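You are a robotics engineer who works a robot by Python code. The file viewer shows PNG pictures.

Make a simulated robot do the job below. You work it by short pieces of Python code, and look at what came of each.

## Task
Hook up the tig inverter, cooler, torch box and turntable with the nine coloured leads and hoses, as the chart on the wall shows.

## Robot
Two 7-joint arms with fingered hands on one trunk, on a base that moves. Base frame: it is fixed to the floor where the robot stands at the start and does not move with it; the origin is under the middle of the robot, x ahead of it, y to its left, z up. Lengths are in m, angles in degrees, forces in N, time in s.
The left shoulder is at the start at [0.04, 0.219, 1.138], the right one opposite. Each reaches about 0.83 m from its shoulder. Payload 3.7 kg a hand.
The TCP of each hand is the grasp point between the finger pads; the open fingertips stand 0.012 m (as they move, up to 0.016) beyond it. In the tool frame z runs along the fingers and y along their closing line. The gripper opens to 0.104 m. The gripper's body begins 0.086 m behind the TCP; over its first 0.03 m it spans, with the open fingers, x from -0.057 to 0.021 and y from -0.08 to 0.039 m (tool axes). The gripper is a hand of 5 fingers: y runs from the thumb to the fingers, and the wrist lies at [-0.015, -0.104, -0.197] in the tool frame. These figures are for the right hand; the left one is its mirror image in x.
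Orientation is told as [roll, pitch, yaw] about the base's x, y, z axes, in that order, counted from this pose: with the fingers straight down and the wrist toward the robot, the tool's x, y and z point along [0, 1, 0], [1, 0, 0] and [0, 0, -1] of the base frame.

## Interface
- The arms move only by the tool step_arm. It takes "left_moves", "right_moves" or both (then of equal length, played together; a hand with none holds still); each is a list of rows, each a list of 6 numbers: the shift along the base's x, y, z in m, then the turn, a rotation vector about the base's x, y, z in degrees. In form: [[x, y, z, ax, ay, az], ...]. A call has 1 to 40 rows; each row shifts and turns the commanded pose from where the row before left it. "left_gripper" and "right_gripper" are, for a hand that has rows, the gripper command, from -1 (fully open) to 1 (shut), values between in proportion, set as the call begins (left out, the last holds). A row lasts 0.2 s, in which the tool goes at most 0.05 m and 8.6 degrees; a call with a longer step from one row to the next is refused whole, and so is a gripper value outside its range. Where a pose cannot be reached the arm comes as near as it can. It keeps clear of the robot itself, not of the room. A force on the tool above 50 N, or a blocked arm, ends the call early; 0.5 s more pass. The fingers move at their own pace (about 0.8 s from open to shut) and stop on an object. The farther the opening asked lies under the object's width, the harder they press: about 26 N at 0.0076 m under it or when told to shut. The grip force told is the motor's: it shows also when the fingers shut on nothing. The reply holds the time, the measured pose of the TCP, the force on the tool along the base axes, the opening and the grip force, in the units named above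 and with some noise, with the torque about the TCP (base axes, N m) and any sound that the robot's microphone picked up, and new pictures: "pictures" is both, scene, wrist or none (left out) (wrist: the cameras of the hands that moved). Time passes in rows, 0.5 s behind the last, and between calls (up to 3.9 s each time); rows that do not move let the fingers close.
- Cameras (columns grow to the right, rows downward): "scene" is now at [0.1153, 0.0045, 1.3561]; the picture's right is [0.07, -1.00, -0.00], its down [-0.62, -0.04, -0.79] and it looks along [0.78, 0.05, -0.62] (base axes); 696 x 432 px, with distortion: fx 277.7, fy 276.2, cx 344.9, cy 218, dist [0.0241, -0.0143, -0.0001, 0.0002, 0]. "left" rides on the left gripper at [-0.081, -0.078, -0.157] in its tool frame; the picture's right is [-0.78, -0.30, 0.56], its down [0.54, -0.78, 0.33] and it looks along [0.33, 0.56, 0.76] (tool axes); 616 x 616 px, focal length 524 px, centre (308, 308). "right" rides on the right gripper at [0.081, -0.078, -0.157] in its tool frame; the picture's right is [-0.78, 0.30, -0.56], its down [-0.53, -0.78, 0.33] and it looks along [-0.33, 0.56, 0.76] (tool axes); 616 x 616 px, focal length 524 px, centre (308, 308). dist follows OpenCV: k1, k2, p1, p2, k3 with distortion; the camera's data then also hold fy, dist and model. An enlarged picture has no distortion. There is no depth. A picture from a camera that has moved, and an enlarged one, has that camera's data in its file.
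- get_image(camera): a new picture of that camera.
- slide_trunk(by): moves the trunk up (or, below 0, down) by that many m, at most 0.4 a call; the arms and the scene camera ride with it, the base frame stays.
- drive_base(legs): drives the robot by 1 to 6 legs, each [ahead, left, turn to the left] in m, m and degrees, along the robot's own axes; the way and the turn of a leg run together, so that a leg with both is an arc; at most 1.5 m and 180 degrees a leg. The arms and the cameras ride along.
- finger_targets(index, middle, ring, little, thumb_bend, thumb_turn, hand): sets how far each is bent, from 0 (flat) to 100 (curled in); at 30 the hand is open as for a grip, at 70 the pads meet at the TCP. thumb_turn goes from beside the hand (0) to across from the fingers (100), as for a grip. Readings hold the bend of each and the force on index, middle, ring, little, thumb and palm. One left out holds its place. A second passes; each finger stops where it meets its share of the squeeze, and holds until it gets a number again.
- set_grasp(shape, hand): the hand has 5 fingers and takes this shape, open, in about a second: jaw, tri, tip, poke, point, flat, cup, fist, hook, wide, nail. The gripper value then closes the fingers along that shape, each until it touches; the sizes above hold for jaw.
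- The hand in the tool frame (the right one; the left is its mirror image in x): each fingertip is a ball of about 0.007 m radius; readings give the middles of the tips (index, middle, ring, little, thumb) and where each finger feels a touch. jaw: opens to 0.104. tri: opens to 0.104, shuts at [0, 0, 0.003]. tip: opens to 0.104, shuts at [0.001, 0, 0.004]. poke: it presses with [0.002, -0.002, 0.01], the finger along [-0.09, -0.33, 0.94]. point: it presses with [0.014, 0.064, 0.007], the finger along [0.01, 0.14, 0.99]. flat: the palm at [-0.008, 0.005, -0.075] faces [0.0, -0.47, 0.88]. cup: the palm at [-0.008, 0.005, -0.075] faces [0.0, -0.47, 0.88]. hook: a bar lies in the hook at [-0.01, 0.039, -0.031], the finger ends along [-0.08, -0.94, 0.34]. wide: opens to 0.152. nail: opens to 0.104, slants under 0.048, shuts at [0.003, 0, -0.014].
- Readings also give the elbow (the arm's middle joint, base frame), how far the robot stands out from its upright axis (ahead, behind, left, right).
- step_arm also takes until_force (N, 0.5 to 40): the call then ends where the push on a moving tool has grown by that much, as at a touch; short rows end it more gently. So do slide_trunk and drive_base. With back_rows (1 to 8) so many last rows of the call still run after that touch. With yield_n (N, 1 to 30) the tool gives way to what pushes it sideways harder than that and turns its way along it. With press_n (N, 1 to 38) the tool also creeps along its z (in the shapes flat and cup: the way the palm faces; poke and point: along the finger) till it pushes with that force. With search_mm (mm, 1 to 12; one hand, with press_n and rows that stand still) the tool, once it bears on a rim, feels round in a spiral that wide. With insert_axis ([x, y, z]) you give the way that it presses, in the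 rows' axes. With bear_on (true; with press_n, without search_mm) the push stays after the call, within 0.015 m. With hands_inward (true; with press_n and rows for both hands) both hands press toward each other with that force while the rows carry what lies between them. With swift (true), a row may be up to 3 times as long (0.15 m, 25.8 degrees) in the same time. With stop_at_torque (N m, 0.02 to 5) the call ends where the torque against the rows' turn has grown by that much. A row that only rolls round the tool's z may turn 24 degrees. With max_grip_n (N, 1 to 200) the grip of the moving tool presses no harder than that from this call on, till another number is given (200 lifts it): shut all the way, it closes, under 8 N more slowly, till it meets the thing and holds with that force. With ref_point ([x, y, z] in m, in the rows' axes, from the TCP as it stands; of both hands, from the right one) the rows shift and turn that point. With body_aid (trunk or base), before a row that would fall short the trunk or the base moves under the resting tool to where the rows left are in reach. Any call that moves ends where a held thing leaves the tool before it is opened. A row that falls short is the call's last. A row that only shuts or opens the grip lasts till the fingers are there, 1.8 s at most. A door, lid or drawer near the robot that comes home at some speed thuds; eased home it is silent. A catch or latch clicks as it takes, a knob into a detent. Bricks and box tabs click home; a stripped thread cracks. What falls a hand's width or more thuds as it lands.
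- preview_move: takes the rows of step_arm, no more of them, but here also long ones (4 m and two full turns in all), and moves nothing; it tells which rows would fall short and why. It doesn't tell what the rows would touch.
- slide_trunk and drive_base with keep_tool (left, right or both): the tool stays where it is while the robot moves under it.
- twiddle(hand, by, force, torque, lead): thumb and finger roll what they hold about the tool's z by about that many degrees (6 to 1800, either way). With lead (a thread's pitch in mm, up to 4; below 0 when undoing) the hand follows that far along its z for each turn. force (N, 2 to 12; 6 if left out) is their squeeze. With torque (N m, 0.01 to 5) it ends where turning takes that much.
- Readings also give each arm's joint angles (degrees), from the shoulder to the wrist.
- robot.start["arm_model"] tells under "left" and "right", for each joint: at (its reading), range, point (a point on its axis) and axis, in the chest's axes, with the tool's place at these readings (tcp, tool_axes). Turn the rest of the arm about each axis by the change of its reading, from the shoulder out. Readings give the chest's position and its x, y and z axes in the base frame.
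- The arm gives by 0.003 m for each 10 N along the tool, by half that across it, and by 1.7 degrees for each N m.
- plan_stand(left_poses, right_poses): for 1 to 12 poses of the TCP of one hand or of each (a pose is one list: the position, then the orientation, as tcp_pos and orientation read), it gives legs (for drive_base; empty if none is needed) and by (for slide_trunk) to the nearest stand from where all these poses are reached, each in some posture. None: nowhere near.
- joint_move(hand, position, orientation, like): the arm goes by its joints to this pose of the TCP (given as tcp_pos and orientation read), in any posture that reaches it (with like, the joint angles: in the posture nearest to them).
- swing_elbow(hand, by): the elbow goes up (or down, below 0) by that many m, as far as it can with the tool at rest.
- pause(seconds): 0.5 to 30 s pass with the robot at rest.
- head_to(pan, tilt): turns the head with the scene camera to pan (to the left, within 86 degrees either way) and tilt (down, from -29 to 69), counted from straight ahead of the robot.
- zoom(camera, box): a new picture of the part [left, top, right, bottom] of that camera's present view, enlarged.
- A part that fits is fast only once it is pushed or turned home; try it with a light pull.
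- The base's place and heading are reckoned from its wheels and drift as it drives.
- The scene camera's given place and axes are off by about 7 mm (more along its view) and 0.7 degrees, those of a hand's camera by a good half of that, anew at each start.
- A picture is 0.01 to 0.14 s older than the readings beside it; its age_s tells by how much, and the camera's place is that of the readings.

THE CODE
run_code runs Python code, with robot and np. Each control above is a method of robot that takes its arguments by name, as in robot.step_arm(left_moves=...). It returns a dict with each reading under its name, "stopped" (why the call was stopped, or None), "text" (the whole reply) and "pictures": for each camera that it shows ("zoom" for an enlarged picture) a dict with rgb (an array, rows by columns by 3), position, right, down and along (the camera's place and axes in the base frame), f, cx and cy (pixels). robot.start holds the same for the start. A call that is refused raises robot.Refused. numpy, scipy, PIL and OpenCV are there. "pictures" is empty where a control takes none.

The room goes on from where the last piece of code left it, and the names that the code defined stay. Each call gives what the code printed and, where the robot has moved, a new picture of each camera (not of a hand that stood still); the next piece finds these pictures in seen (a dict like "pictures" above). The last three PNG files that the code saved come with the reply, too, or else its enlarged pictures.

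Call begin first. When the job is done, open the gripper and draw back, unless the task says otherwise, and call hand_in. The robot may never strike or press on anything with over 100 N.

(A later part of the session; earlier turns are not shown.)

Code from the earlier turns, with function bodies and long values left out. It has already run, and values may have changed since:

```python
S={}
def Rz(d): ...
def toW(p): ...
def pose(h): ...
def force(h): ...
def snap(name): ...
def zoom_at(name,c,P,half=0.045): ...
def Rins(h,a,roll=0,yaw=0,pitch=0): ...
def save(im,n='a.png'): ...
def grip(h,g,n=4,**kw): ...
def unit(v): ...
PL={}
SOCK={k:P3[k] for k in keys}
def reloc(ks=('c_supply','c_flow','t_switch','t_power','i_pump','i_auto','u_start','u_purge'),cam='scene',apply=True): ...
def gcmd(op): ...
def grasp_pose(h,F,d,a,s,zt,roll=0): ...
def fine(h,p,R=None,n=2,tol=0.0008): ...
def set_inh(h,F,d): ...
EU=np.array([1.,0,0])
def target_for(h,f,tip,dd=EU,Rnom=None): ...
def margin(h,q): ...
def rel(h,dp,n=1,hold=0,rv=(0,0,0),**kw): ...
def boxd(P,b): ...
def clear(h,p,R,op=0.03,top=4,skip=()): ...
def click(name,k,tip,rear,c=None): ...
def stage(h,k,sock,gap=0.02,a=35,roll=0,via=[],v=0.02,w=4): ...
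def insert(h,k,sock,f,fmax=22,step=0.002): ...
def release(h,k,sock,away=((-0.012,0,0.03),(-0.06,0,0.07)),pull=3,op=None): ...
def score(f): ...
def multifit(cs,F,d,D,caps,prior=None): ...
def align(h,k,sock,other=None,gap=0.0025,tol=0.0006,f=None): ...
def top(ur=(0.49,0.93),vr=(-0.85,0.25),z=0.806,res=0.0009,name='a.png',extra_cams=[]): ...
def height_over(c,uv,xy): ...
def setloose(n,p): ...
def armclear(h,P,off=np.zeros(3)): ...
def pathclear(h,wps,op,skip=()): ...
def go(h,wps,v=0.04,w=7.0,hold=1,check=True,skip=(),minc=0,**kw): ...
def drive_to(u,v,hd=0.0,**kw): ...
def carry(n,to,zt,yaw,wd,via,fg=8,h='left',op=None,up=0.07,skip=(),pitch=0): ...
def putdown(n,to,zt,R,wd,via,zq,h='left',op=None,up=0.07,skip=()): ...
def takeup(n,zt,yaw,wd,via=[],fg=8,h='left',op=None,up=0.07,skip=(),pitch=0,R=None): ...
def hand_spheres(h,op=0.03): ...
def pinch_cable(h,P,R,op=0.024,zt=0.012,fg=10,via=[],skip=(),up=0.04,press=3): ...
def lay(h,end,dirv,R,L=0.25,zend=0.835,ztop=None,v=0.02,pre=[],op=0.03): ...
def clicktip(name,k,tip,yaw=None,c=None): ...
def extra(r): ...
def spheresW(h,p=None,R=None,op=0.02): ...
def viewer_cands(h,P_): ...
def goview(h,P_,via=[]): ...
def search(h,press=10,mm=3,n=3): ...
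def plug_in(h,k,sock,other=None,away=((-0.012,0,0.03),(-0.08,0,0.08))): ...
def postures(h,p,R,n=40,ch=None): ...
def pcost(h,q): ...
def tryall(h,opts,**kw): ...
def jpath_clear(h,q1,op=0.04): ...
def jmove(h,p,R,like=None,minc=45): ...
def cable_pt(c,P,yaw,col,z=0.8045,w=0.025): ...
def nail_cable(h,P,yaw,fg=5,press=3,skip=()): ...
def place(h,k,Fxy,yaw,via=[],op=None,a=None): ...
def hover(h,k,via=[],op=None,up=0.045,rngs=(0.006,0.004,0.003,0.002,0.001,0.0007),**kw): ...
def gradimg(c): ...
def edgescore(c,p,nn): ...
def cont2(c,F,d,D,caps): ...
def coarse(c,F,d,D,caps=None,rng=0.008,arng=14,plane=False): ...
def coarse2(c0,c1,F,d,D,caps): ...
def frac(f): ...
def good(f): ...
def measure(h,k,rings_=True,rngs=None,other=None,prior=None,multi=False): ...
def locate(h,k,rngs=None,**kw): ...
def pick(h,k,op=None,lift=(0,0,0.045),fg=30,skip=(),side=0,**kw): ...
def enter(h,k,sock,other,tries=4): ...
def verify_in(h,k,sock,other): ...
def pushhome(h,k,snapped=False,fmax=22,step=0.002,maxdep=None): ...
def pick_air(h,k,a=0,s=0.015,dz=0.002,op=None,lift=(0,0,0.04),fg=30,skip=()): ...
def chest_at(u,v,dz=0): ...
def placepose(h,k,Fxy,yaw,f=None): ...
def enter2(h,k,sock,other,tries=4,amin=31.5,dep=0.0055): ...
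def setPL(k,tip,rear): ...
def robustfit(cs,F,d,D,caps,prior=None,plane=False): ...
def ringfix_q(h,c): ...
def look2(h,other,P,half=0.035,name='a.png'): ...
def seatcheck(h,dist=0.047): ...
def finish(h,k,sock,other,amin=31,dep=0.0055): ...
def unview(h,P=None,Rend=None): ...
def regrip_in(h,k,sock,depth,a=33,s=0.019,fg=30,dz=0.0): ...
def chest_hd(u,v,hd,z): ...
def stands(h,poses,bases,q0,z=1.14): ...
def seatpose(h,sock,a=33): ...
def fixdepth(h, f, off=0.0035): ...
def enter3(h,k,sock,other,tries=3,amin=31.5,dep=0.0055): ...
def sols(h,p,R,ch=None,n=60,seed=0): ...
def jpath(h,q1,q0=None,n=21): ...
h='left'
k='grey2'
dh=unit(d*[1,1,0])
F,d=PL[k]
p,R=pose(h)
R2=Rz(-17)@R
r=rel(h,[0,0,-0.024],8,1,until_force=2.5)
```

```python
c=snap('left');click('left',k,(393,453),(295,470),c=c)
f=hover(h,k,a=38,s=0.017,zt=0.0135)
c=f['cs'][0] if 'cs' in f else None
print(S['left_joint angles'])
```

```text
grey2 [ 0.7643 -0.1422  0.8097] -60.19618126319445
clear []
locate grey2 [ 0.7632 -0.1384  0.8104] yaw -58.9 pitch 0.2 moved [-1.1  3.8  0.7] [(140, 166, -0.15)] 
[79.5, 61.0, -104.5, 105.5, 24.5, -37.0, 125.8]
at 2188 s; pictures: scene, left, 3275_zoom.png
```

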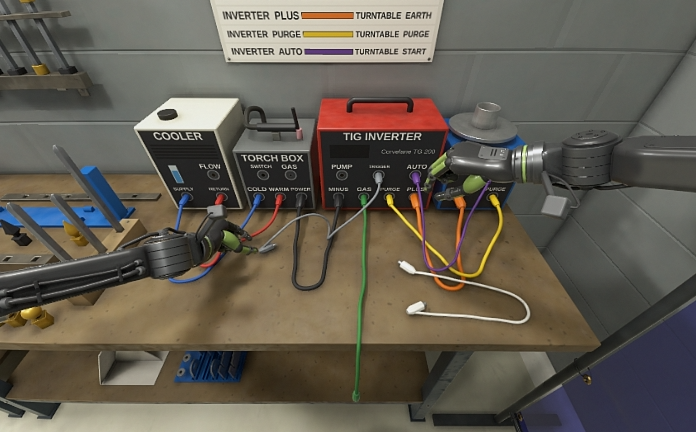

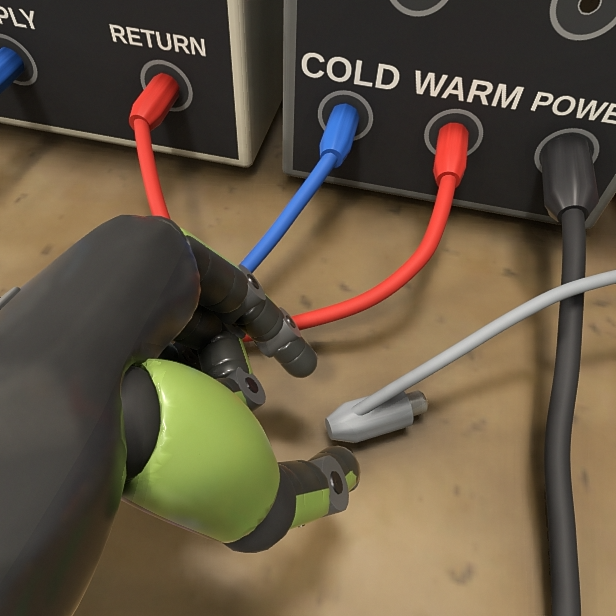

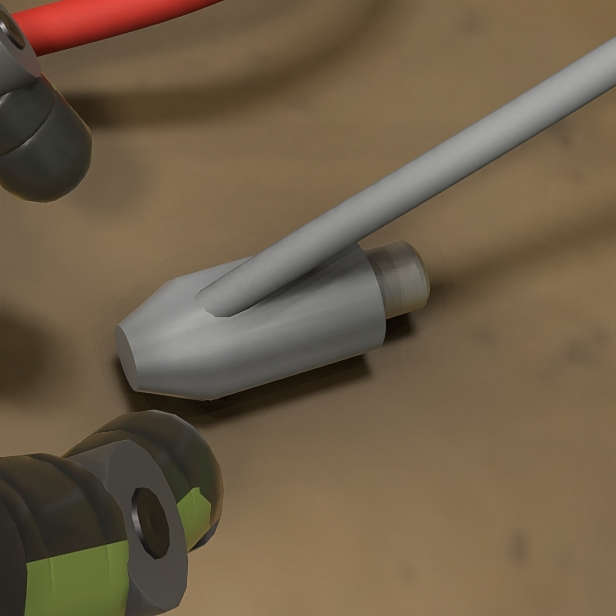

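```python
F,d=PL[k];p,R=grasp_pose(h,F,d,38,0.0175,0.0138)
go(h,[(p+[0,0,0.03]-0.01*d,R),(p+[0,0,0.012],R)],v=0.008,hold=2);fine(h,p+[0,0,0.012],R)
f=locate(h,k)
F,d=PL[k];p,R=grasp_pose(h,F,d,38,0.0175,0.0138)
go(h,[(p+[0,0,0.010],R)],v=0.004,hold=1,check=False)
r=rel(h,p-pose(h)[0],6,2,until_force=3);grip(h,gcmd(0.026),2);print('at',((pose(h)[0]-p)*1000).round(1),force(h).round(1),S[h+'_finger forces'])
f=locate(h,k);print(S['left_fingertips'] if 'left_fingertips' in S else [x for x in S if 'left' in x])
```

```text
locate grey2 [ 0.7627 -0.1394  0.81  ] yaw -59.1 pitch 0.1 moved [-0.5 -1.  -0.4] [(93, 115, -0.16)] 
at [-0.5 -0.4  0.9] [ 0.3 -0.6  0.8] [2.1, 0.1, 0.0, 0.0, 1.9, 0.0]
locate grey2 [ 0.7608 -0.1398  0.8099] yaw -60.6 pitch -0.9 moved [-1.9 -0.4 -0.1] [(83, 101, -0.41)] 
[[-0.0007, 0.015, 0.0029], [0.0091, -0.0041, -0.0518], [0.0252, -0.0076, -0.0602], [0.0363, -0.0087, -0.0662], [-0.0009, -0.0145, 0.0018]]
at 2194 s; pictures: scene, left, 3282_zoom.png, 3287_zoom.png
```

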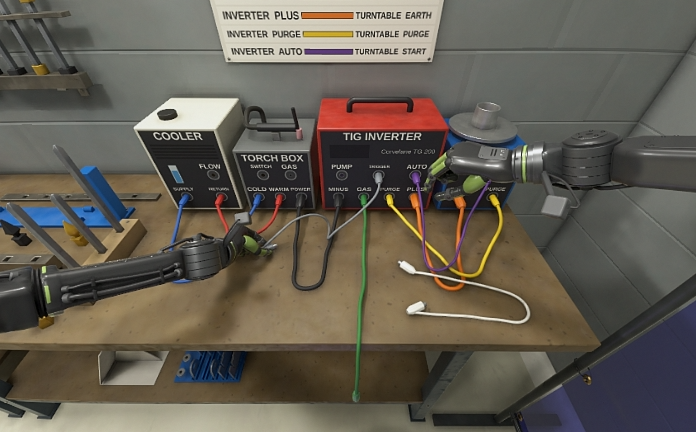

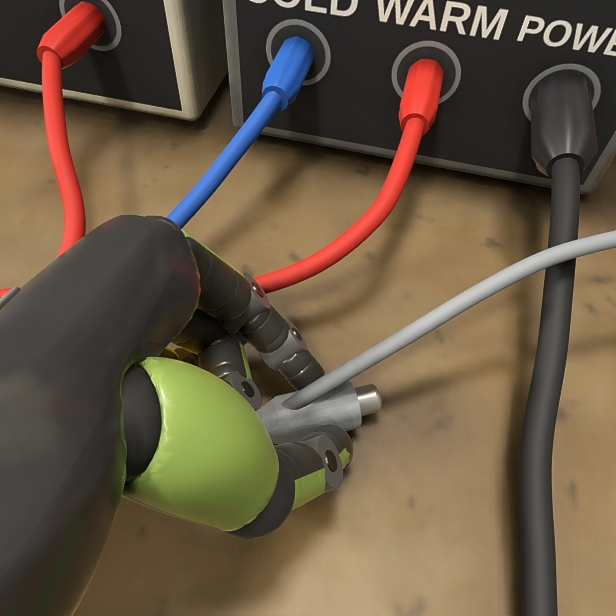

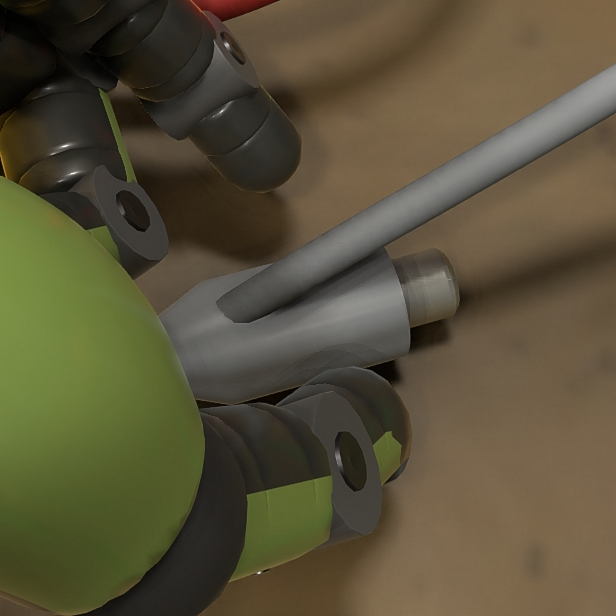

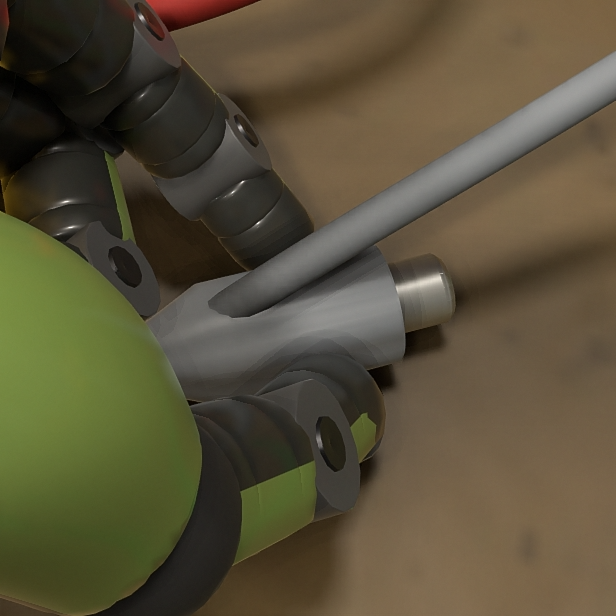

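```python
grip(h,gcmd(0.030),2);r=rel(h,[0,0,-0.0016],2,2);print(pose(h)[0],force(h).round(1),S[h+'_finger forces'])
r=grip(h,1,7,max_grip_n=30);print('shut',S[h+'_opening'],S[h+'_finger forces'],force(h).round(1),extra(r),pose(h)[0])
set_inh(h,*PL[k])
r=go(h,[(pose(h)[0]+[0,0,0.04],None)],v=0.008,hold=2);print('lifted',S[h+'_opening'],S[h+'_finger forces'],S['left_fingertips'])
f=measure(h,k,rings_=False)
```

```text
[ 0.7535 -0.125   0.8124] [-0.5  0.1 -0.7] [0.1, 0.0, 0.0, 0.2, 0.1, 0.1]
shut 0.0126 [23.8, 0.0, 0.1, 0.1, 23.8, 0.0] [-0.4 -0.4 -0.4] [] [ 0.7536 -0.1249  0.8123]
lifted 0.0126 [23.7, 0.0, 0.0, 0.0, 23.6, 0.0] [[0.0003, 0.0145, 0.0038], [0.0085, -0.0027, -0.0582], [0.0252, -0.005, -0.0648], [0.0365, -0.005, -0.0696], [-0.001, -0.0125, 0.0029]]
  tip [ 0.7675 -0.1465  0.8501] yaw -60.3 pitch -2.4 | toolF [-10.3   1.2  11.7] a 40.4 dy -0.02 [(65, 75, 0.14)] BAD
at 2201 s; pictures: scene, left, 3297_zoom.png
```

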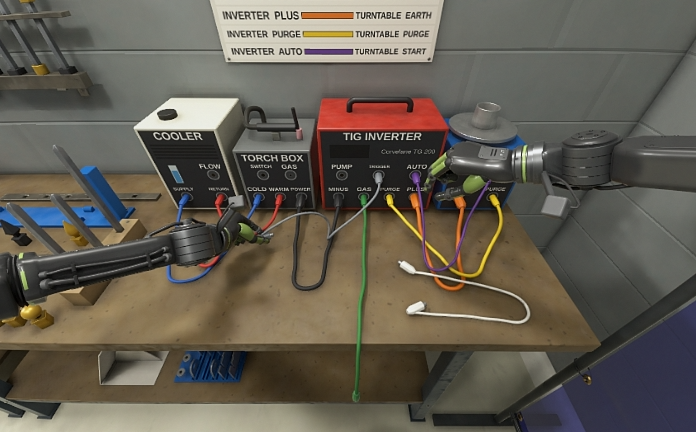

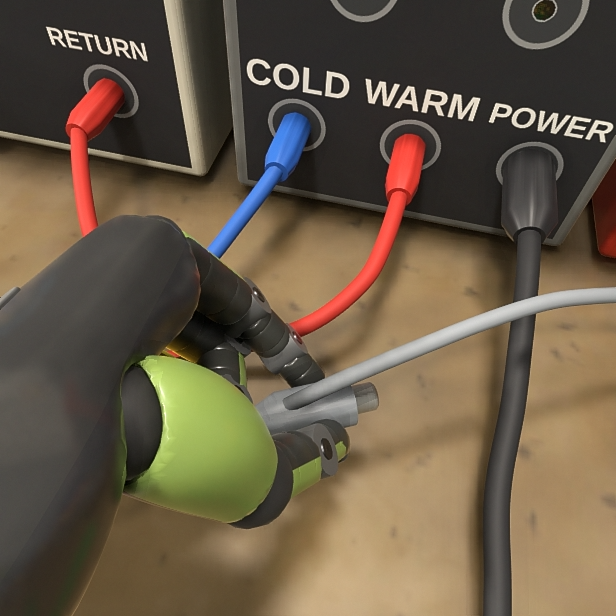

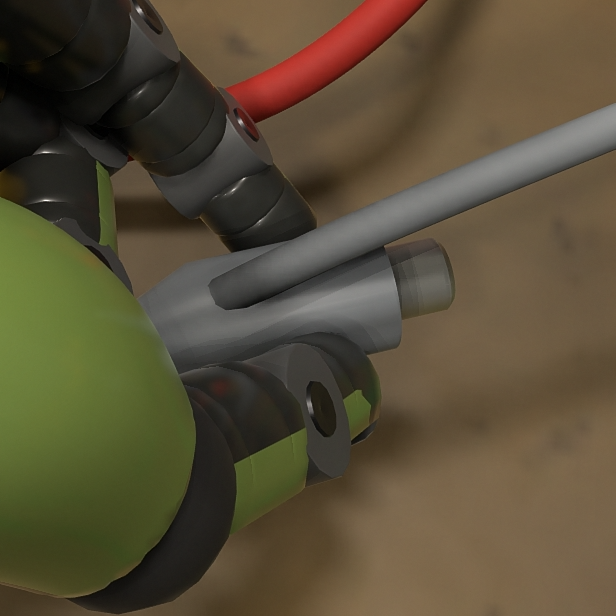

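```python
p,R=pose(h)
go(h,[(np.array([0.74,-0.13,0.98]),R),(np.array([0.74,-0.15,1.10]),R)],v=0.02,hold=3)
print(S[h+'_opening'],S[h+'_finger forces'],force(h).round(1),S['left_joint angles'])
```

```text
0.0126 [23.2, 0.0, 0.0, 0.0, 23.2, 0.0] [-0.4 -0.8 -0.4] [109.0, 55.3, -95.8, 108.4, 64.8, -61.3, 105.7]
at 2205 s; pictures: scene, left
```

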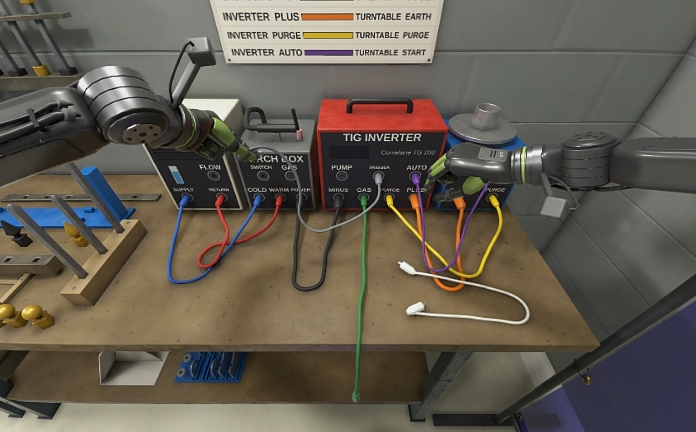

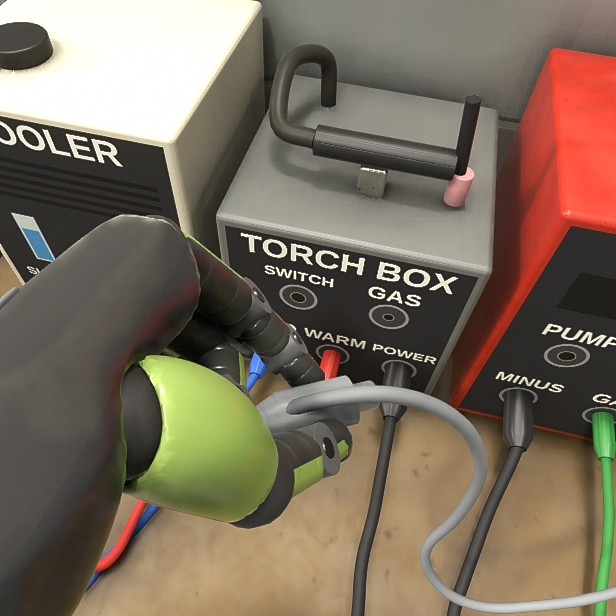

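```python
p,R=pose(h)
def zz(h,half=0.05):
    c=snap(h);p,R=pose(h);return zoom_at(h,c,p+R@np.array([0,0,0.01]),half)['rgb']
i1=zz(h)
go(h,[(np.array([0.74,-0.15,1.17]),Rins(h,50,0,-45))],v=0.015,w=4,hold=4)
i2=zz(h);save(np.hstack([i1,i2]))
print(S[h+'_opening'],S[h+'_finger forces'],force(h).round(1),S['left_joint angles'])
```

```text
0.0116 [24.6, 0.1, 0.0, 0.0, 24.2, 0.0] [-0.9  0.2  0. ] [114.1, 53.8, -93.0, 112.1, 57.7, -70.0, 127.6]
at 2207 s; pictures: scene, left, a.png
```

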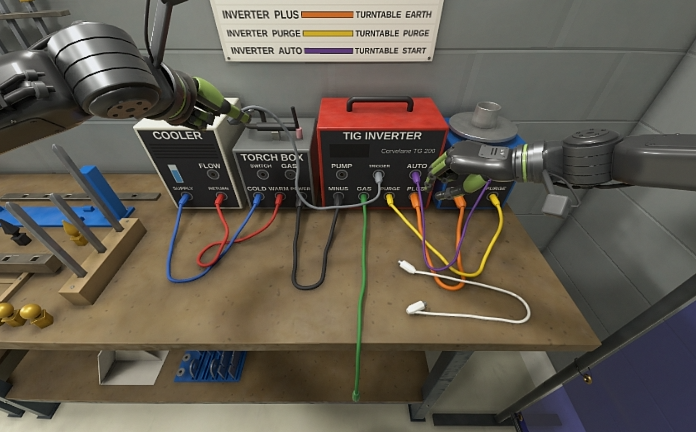

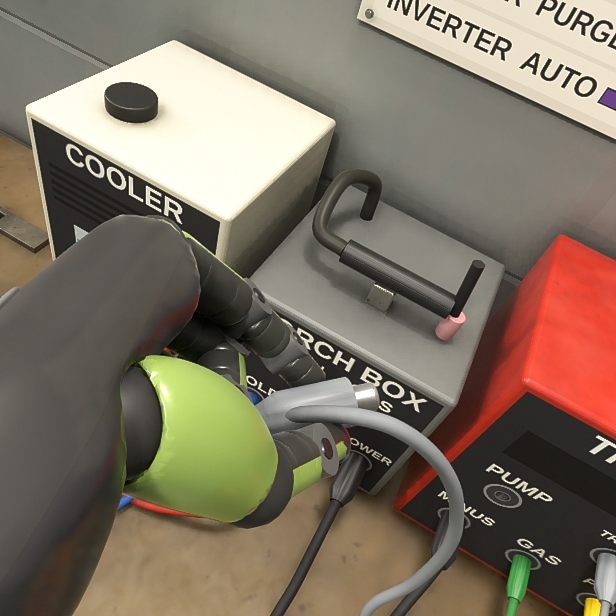

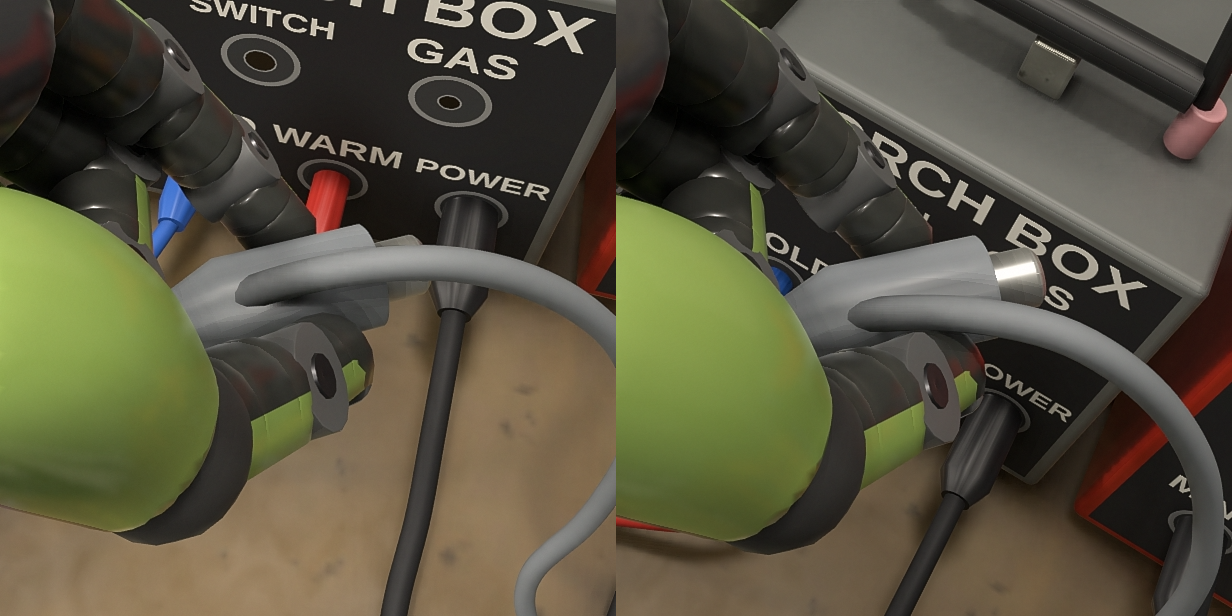

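```python
go(h,[(np.array([0.72,-0.13,1.08]),Rins(h,38,0,-20))],v=0.02,w=5)
f=measure(h,k,rings_=False);fixdepth(h,f)
print(pose('right')[0],toW(S['right_elbow']))
r=drive_to(0.218,-0.335,0)
reloc(['c_flow','t_switch','t_gas','i_pump'])
print(S[h+'_opening'],S[h+'_finger forces'],pose(h)[0])
```

```text
tip [ 0.7459 -0.1382  1.0753] yaw -23.9 pitch 0.6 | toolF [-10.9   2.   16. ] a 37.6 dy -0.06 [(79, 87, -0.08)] 
depth shift mm -3.7 [-12.2   0.6  12.9]
[ 0.7031 -0.5024  1.0353] [ 0.3715 -0.7902  1.2756]
reloc 3 shift mm [ 0.5 -1.2] deg -0.02 res mm [0.04 0.03 0.03] base [ 0.214 -0.343 -0.185]
0.0116 [24.6, 0.0, 0.0, 0.0, 24.0, 0.0] [ 0.7738 -0.1367  1.0813]
at 2212 s; pictures: scene, right, left, 3319_zoom.png, 3320_zoom.png, 3321_zoom.png
```

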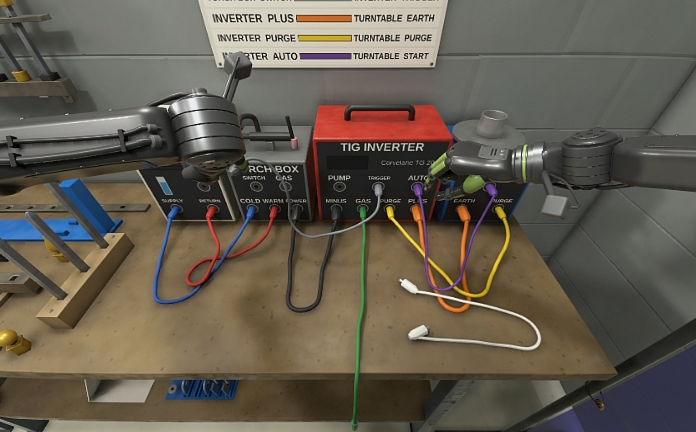

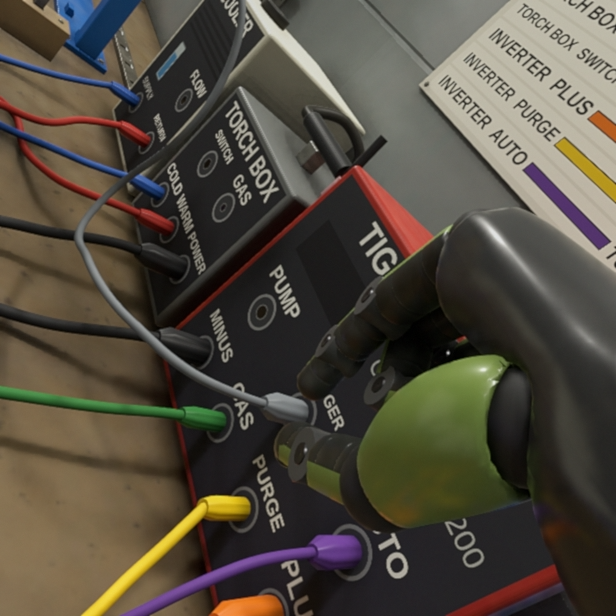

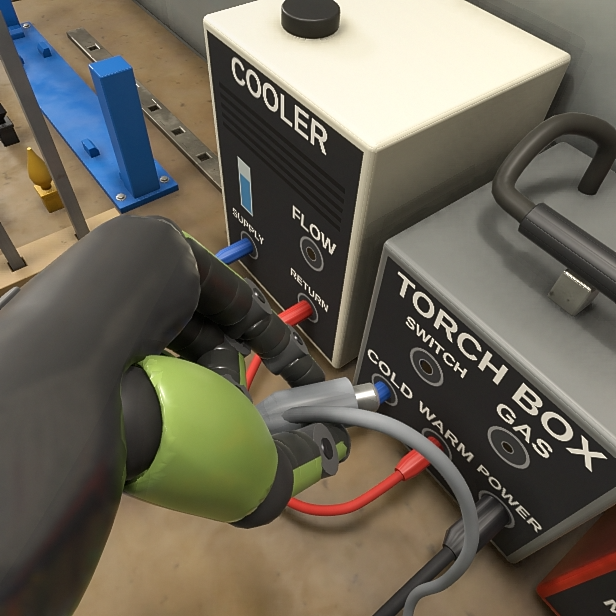

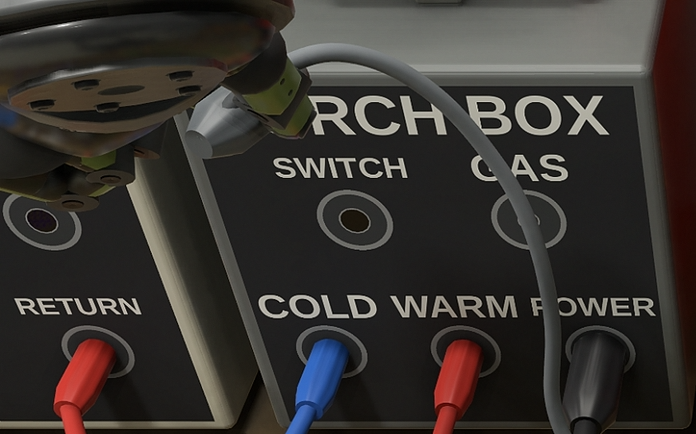

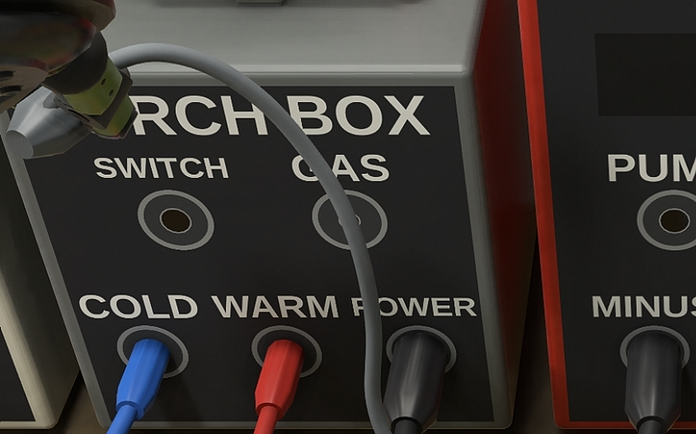

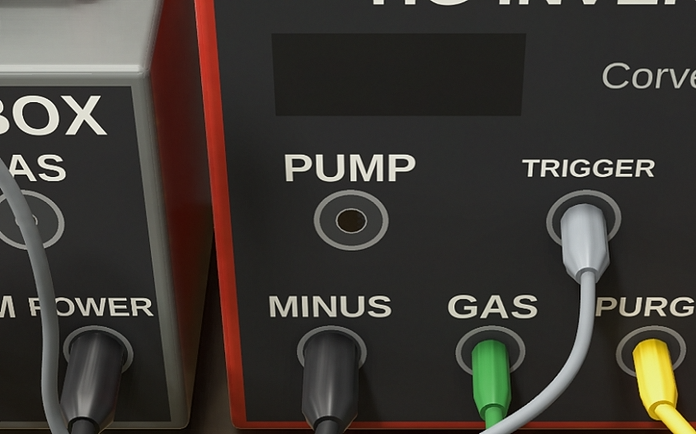

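```python
sock='t_switch'
stage(h,k,sock,gap=0.05,a=37);print(seatcheck(h,0.064))
goview('right',SOCK[sock]-0.03*EU)
f=measure(h,k,other='right');save(np.hstack(f['ims']))
```

```text
clear at seat [(0, 'thumb', 'torch'), (2, 'idx', 'torch'), (13, 'idx1', 'torch'), (16, 'th2', 'torch')]
[] [92.9, 28.7, -105.7, 88.2, 47.0, -98.4, 168.4] 0.0116
seat: every row is in reach [  91.   20. -105.   67.   47.  -90.  159.] 13
True
viewer [ 0.8449 -0.3378  0.9945] [-25. -39.  84.] [96.5, 29.8, -115.2, 77.4, -145.3, -20.9, -138.9]
  tip [ 0.8631 -0.1056  0.9355] yaw 1.0 pitch -1.6 | toolF [-9.5 -1.  13.8] a 39.3 dy -0.05 [(75, 85, -0.05), (88, 107, 0.12)]
at 2217 s; pictures: scene, right, left, a.png
```

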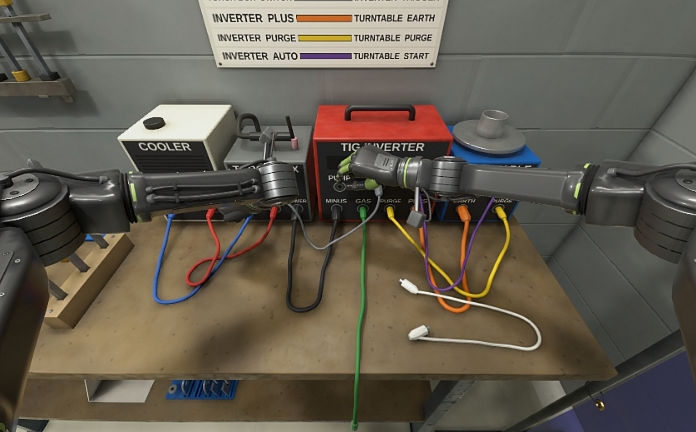

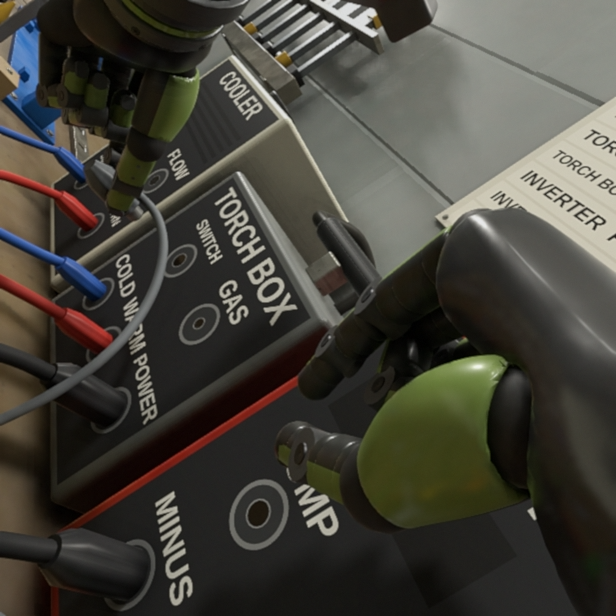

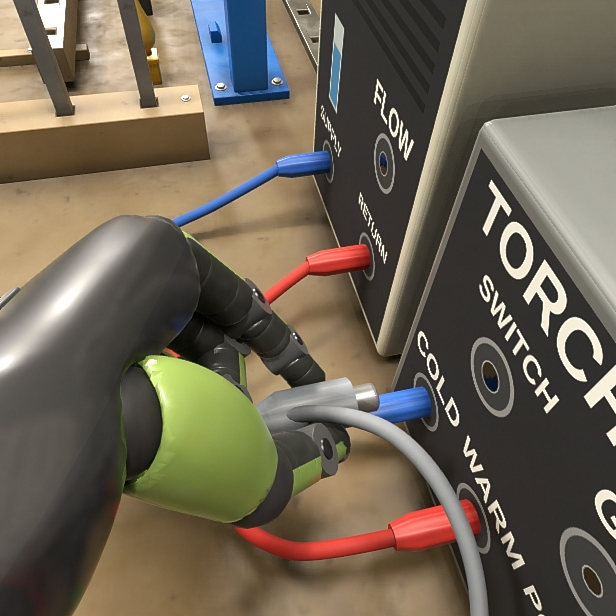

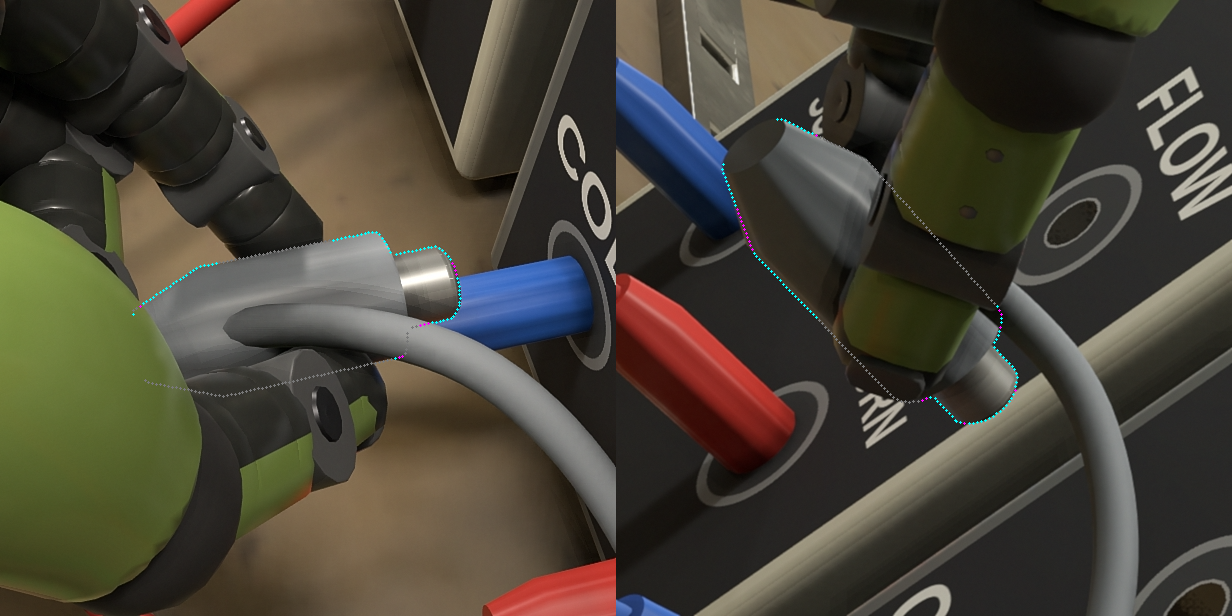

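```python
def aimT(h,f,sock,gap,rot=False,dd=EU):
    if rot:
        p,R=target_for(h,f,SOCK[sock]-gap*EU,dd=dd);go(h,[(p,R)],v=0.005,w=1.2,hold=2,check=False)
    else:
        e=f['tip']-SOCK[sock];v_=np.array([-gap-e[0],-e[1],-e[2]]);rel(h,v_,max(1,int(np.linalg.norm(v_)/0.003)),2)
aimT(h,f,sock,0.016,rot=True)
f=measure(h,k,other='right');print(((f['tip']-SOCK[sock])*1000).round(1),force(h).round(1),S[h+'_finger forces'],S[h+'_opening']);i1=np.hstack(f['ims'])
aimT(h,f,sock,0.005)
f=measure(h,k,other='right');print(((f['tip']-SOCK[sock])*1000).round(1),force(h).round(1),S[h+'_finger forces'],S[h+'_opening']);save(np.vstack([i1,np.hstack(f['ims'])]))
```

```text
tip [ 0.8938 -0.1064  0.935 ] yaw -0.4 pitch -0.1 | toolF [-10.6  -0.3  11.9] a 39.1 dy -0.06 [(75, 84, -0.03), (77, 89, 0.04)] 
[-17.    0.7  -0.5] [-0.5  0.2 -0.6] [24.8, 0.1, 0.0, 0.1, 23.9, 0.1] 0.0116
  tip [ 0.907  -0.1068  0.9353] yaw -0.8 pitch 0.0 | toolF [-10.9  -0.8  12. ] a 39.0 dy -0.06 [(78, 88, 0.02), (74, 84, 0.06)] 
[-3.8  0.3 -0.2] [ 0.1  0.9 -0.5] [24.7, 0.1, 0.0, 0.0, 23.9, 0.1] 0.0116
at 2221 s; pictures: scene, left, a.png
```

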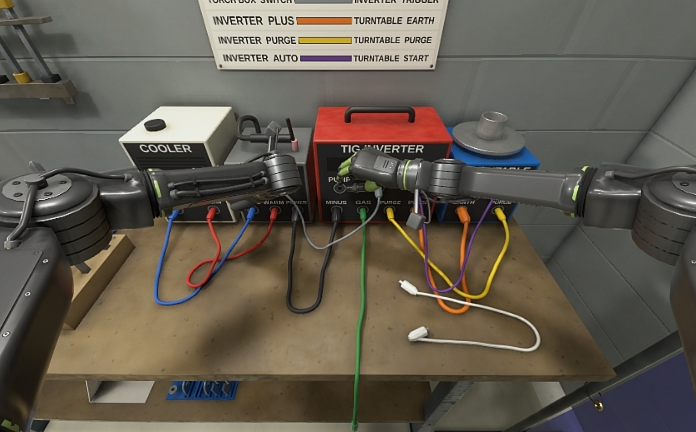

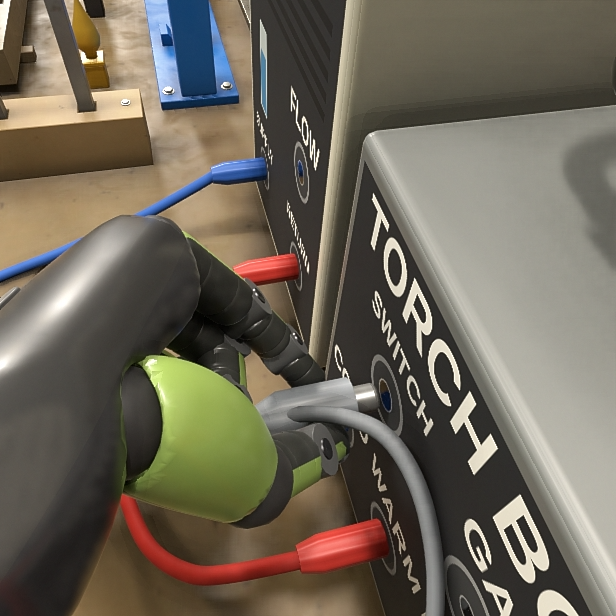

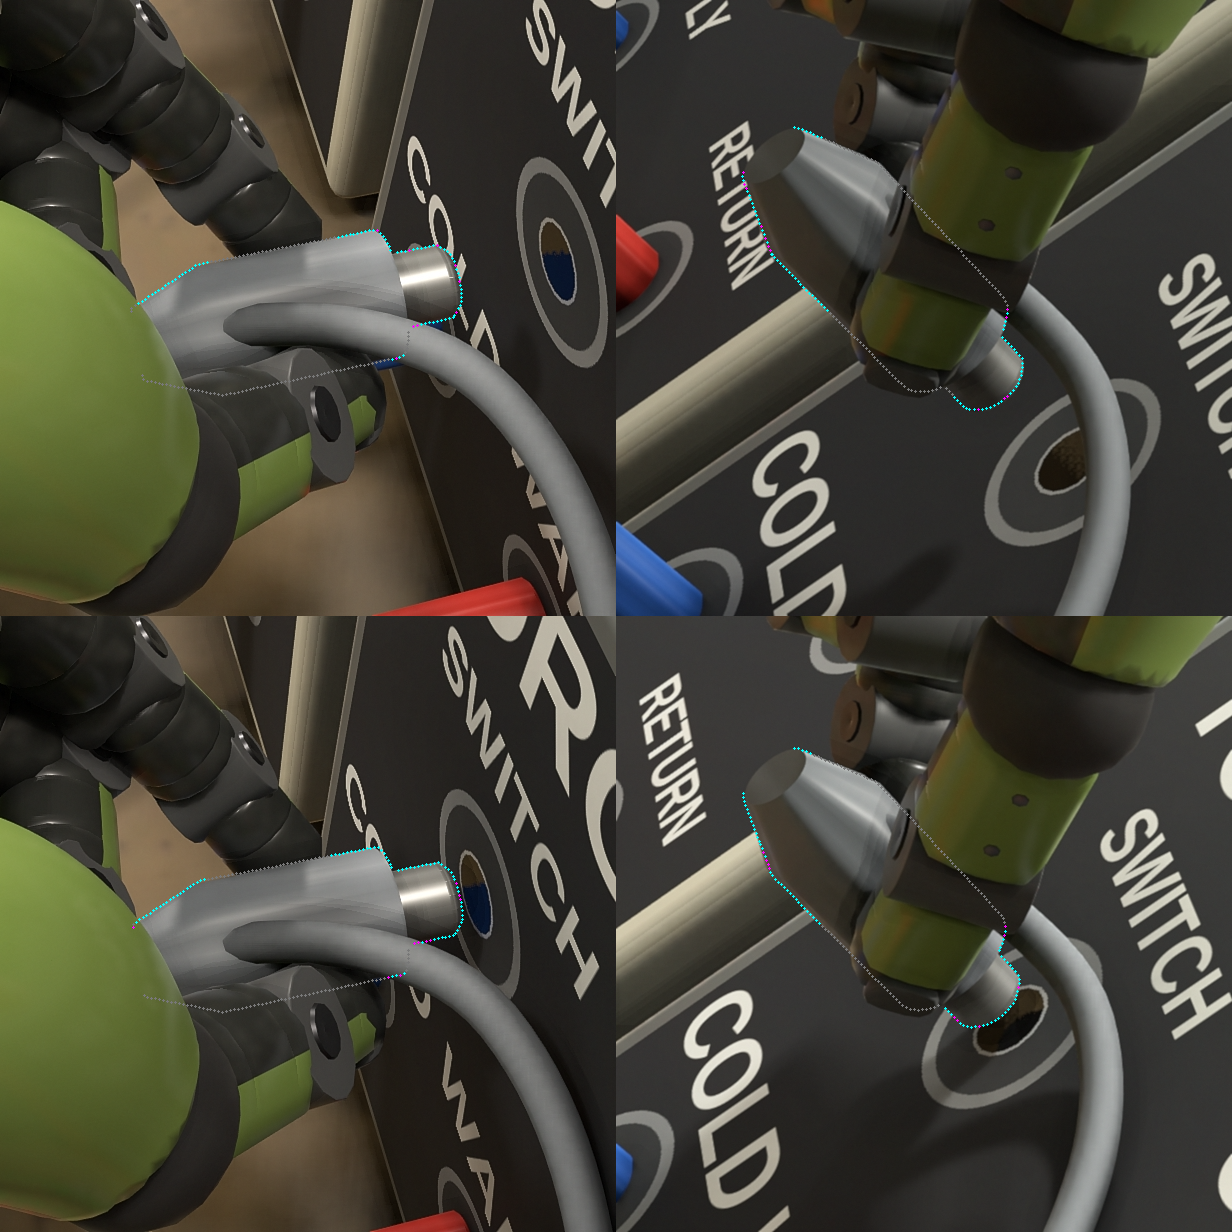

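```python
p0=pose(h)[0]
r=rel(h,[0.0075,-0.0002,0.0001],6,2,until_force=5);print(((pose(h)[0]-p0)*1000).round(1),force(h).round(1),r['stopped'],S[h+'_finger forces'])
f=measure(h,k,other='right');print(((f['tip']-SOCK[sock])*1000).round(1));save(np.hstack([c['rgb'] for c in f['cs']]))
```

```text
[ 6.5 -0.9  1.7] [-1.8 -0.3  0. ] None [25.1, 0.0, 0.1, 0.0, 24.2, 0.1]
  tip [ 0.912  -0.1068  0.9351] yaw -0.2 pitch 0.0 | toolF [-9.   0.2 12.6] a 39.0 dy -0.05 [(60, 82, 0.11), (61, 82, -0.1)] 
[ 1.2  0.3 -0.3]
at 2223 s; pictures: scene, left, a.png
```

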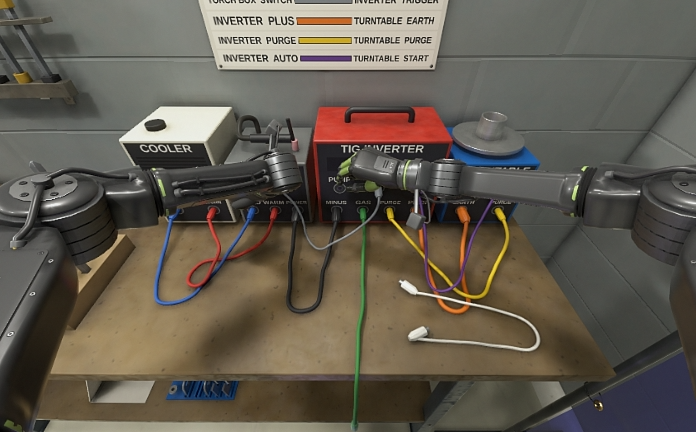

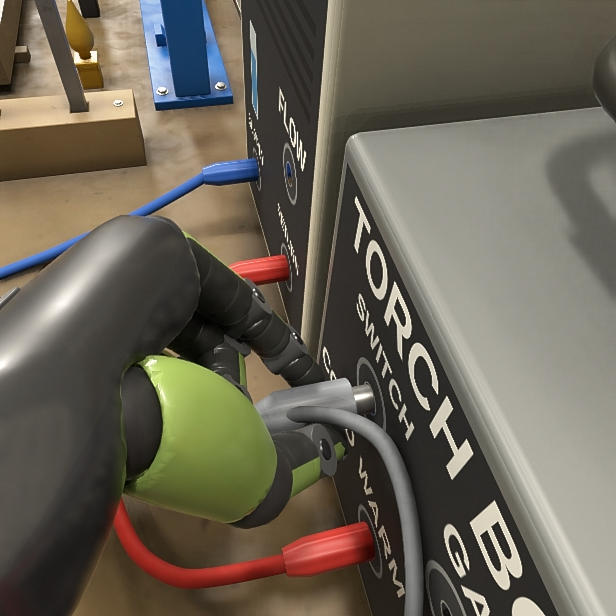

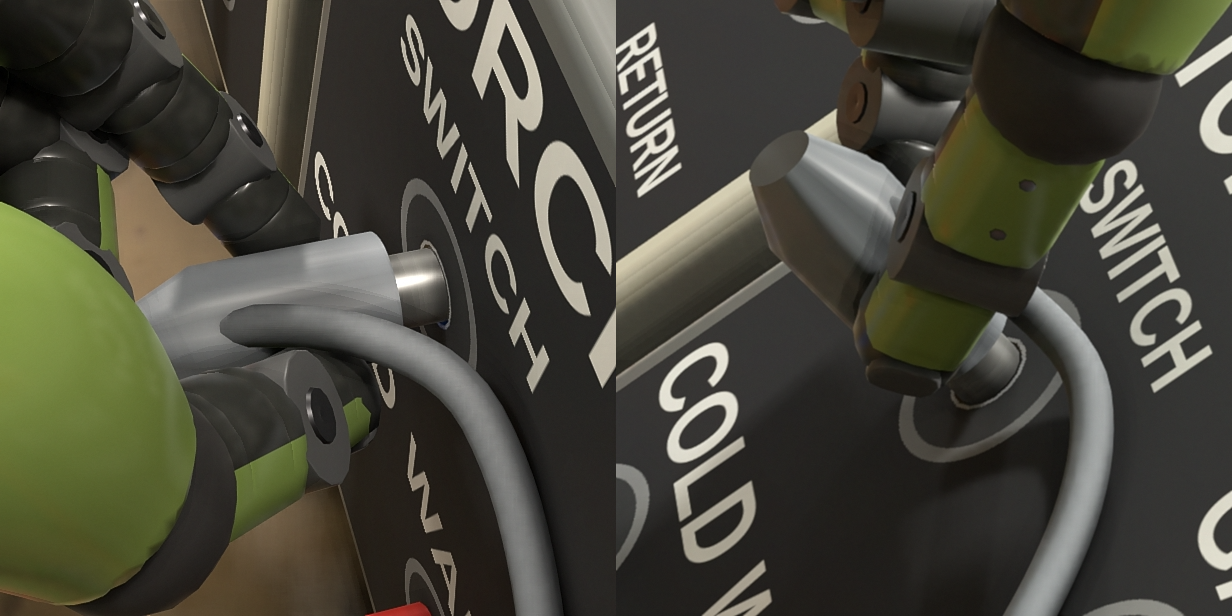

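```python
sn=pushhome(h,k,maxdep=0.0135)
look2(h,'right',SOCK[sock]-0.015*EU,name='a.png')
```

```text
1.0:-4,1,1 4.4:-6,1,1 4.5:-8,2,1 4.0:-9,3,2 5.4:-14,3,1 5.8:-15,3,2 7.4:-20,2,2 8.7:-20,2,2 9.1:-22,2,2
snapped False 0.0115 [25.8, 0.0, 0.0, 0.0, 25.7, 0.1]
at 2230 s; pictures: scene, left, a.png
```

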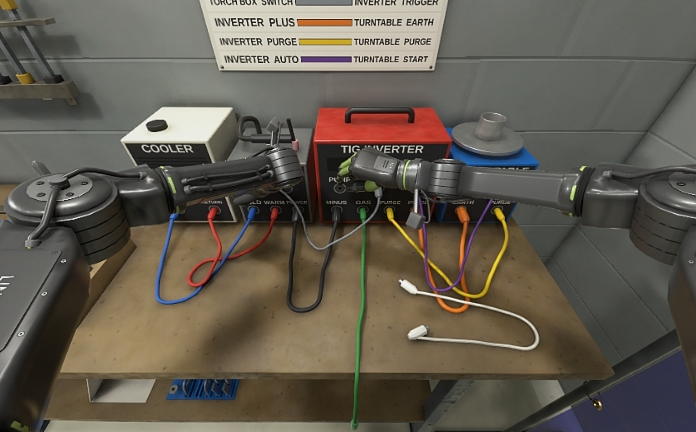

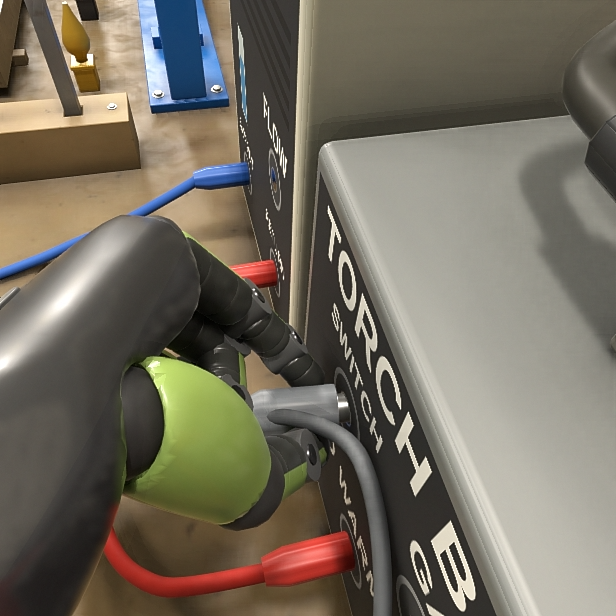

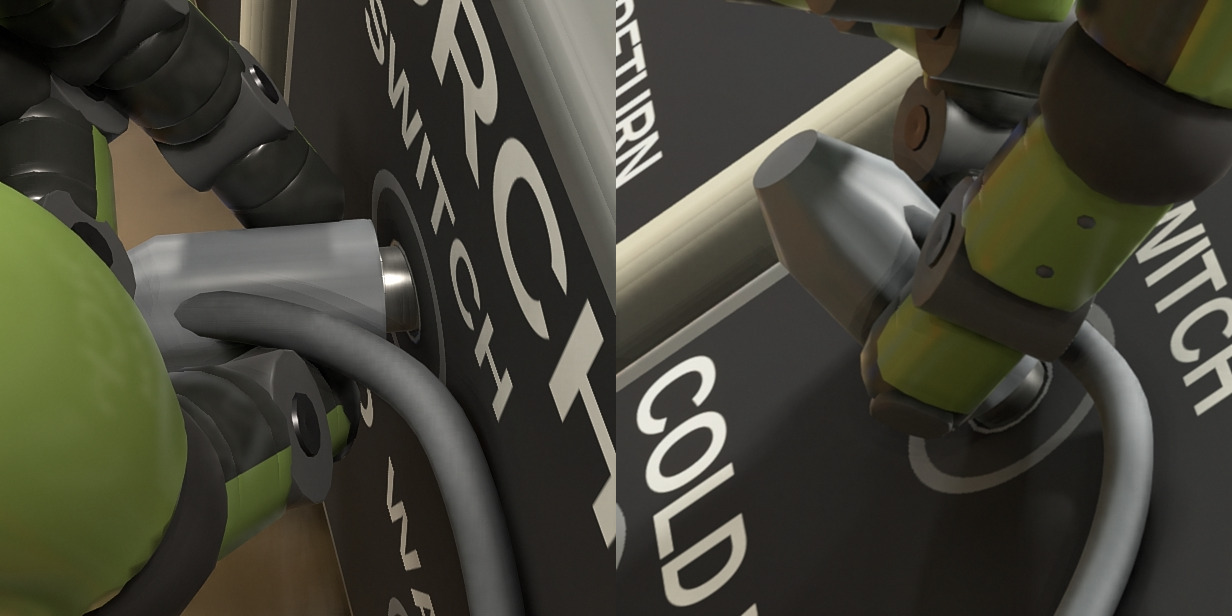

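```python
r=rel(h,[-0.005,0,0],3,3);print(force(h).round(1),S[h+'_finger forces'],S[h+'_fingertips'][0],S[h+'_fingertips'][4])
p,R=pose(h);print([((p+R@np.array(S[h+'_fingertips'][i])-SOCK[sock])*1000).round(1) for i in(0,4)])
set_inh(h,SOCK[sock]-0.005*EU,unit(np.array([1,-0.05,-0.08])))
f=measure(h,k,other='right');print(((f['tip']-SOCK[sock])*1000).round(1));save(np.vstack([np.hstack([c['rgb'] for c in f['cs']]),np.hstack(f['ims'])]))
```

```text
[-13.7   4.2   1.5] [26.9, 0.0, 0.0, 0.0, 25.1, 0.0] [-0.0001, 0.0139, 0.0045] [0.008, -0.0112, 0.0022]
[array([-12.5,  15.3,  -0.6]), array([-18.9, -10.2,  -4. ])]
  tip [ 0.9176 -0.1075  0.9353] yaw -8.4 pitch 1.4 | toolF [-6.7 -1.2  9.3] a 37.2 dy -0.20 [(59, 85, 0.65), (68, 86, 0.11)] BAD
[ 6.8 -0.4 -0.1]
at 2232 s; pictures: scene, a.png
```

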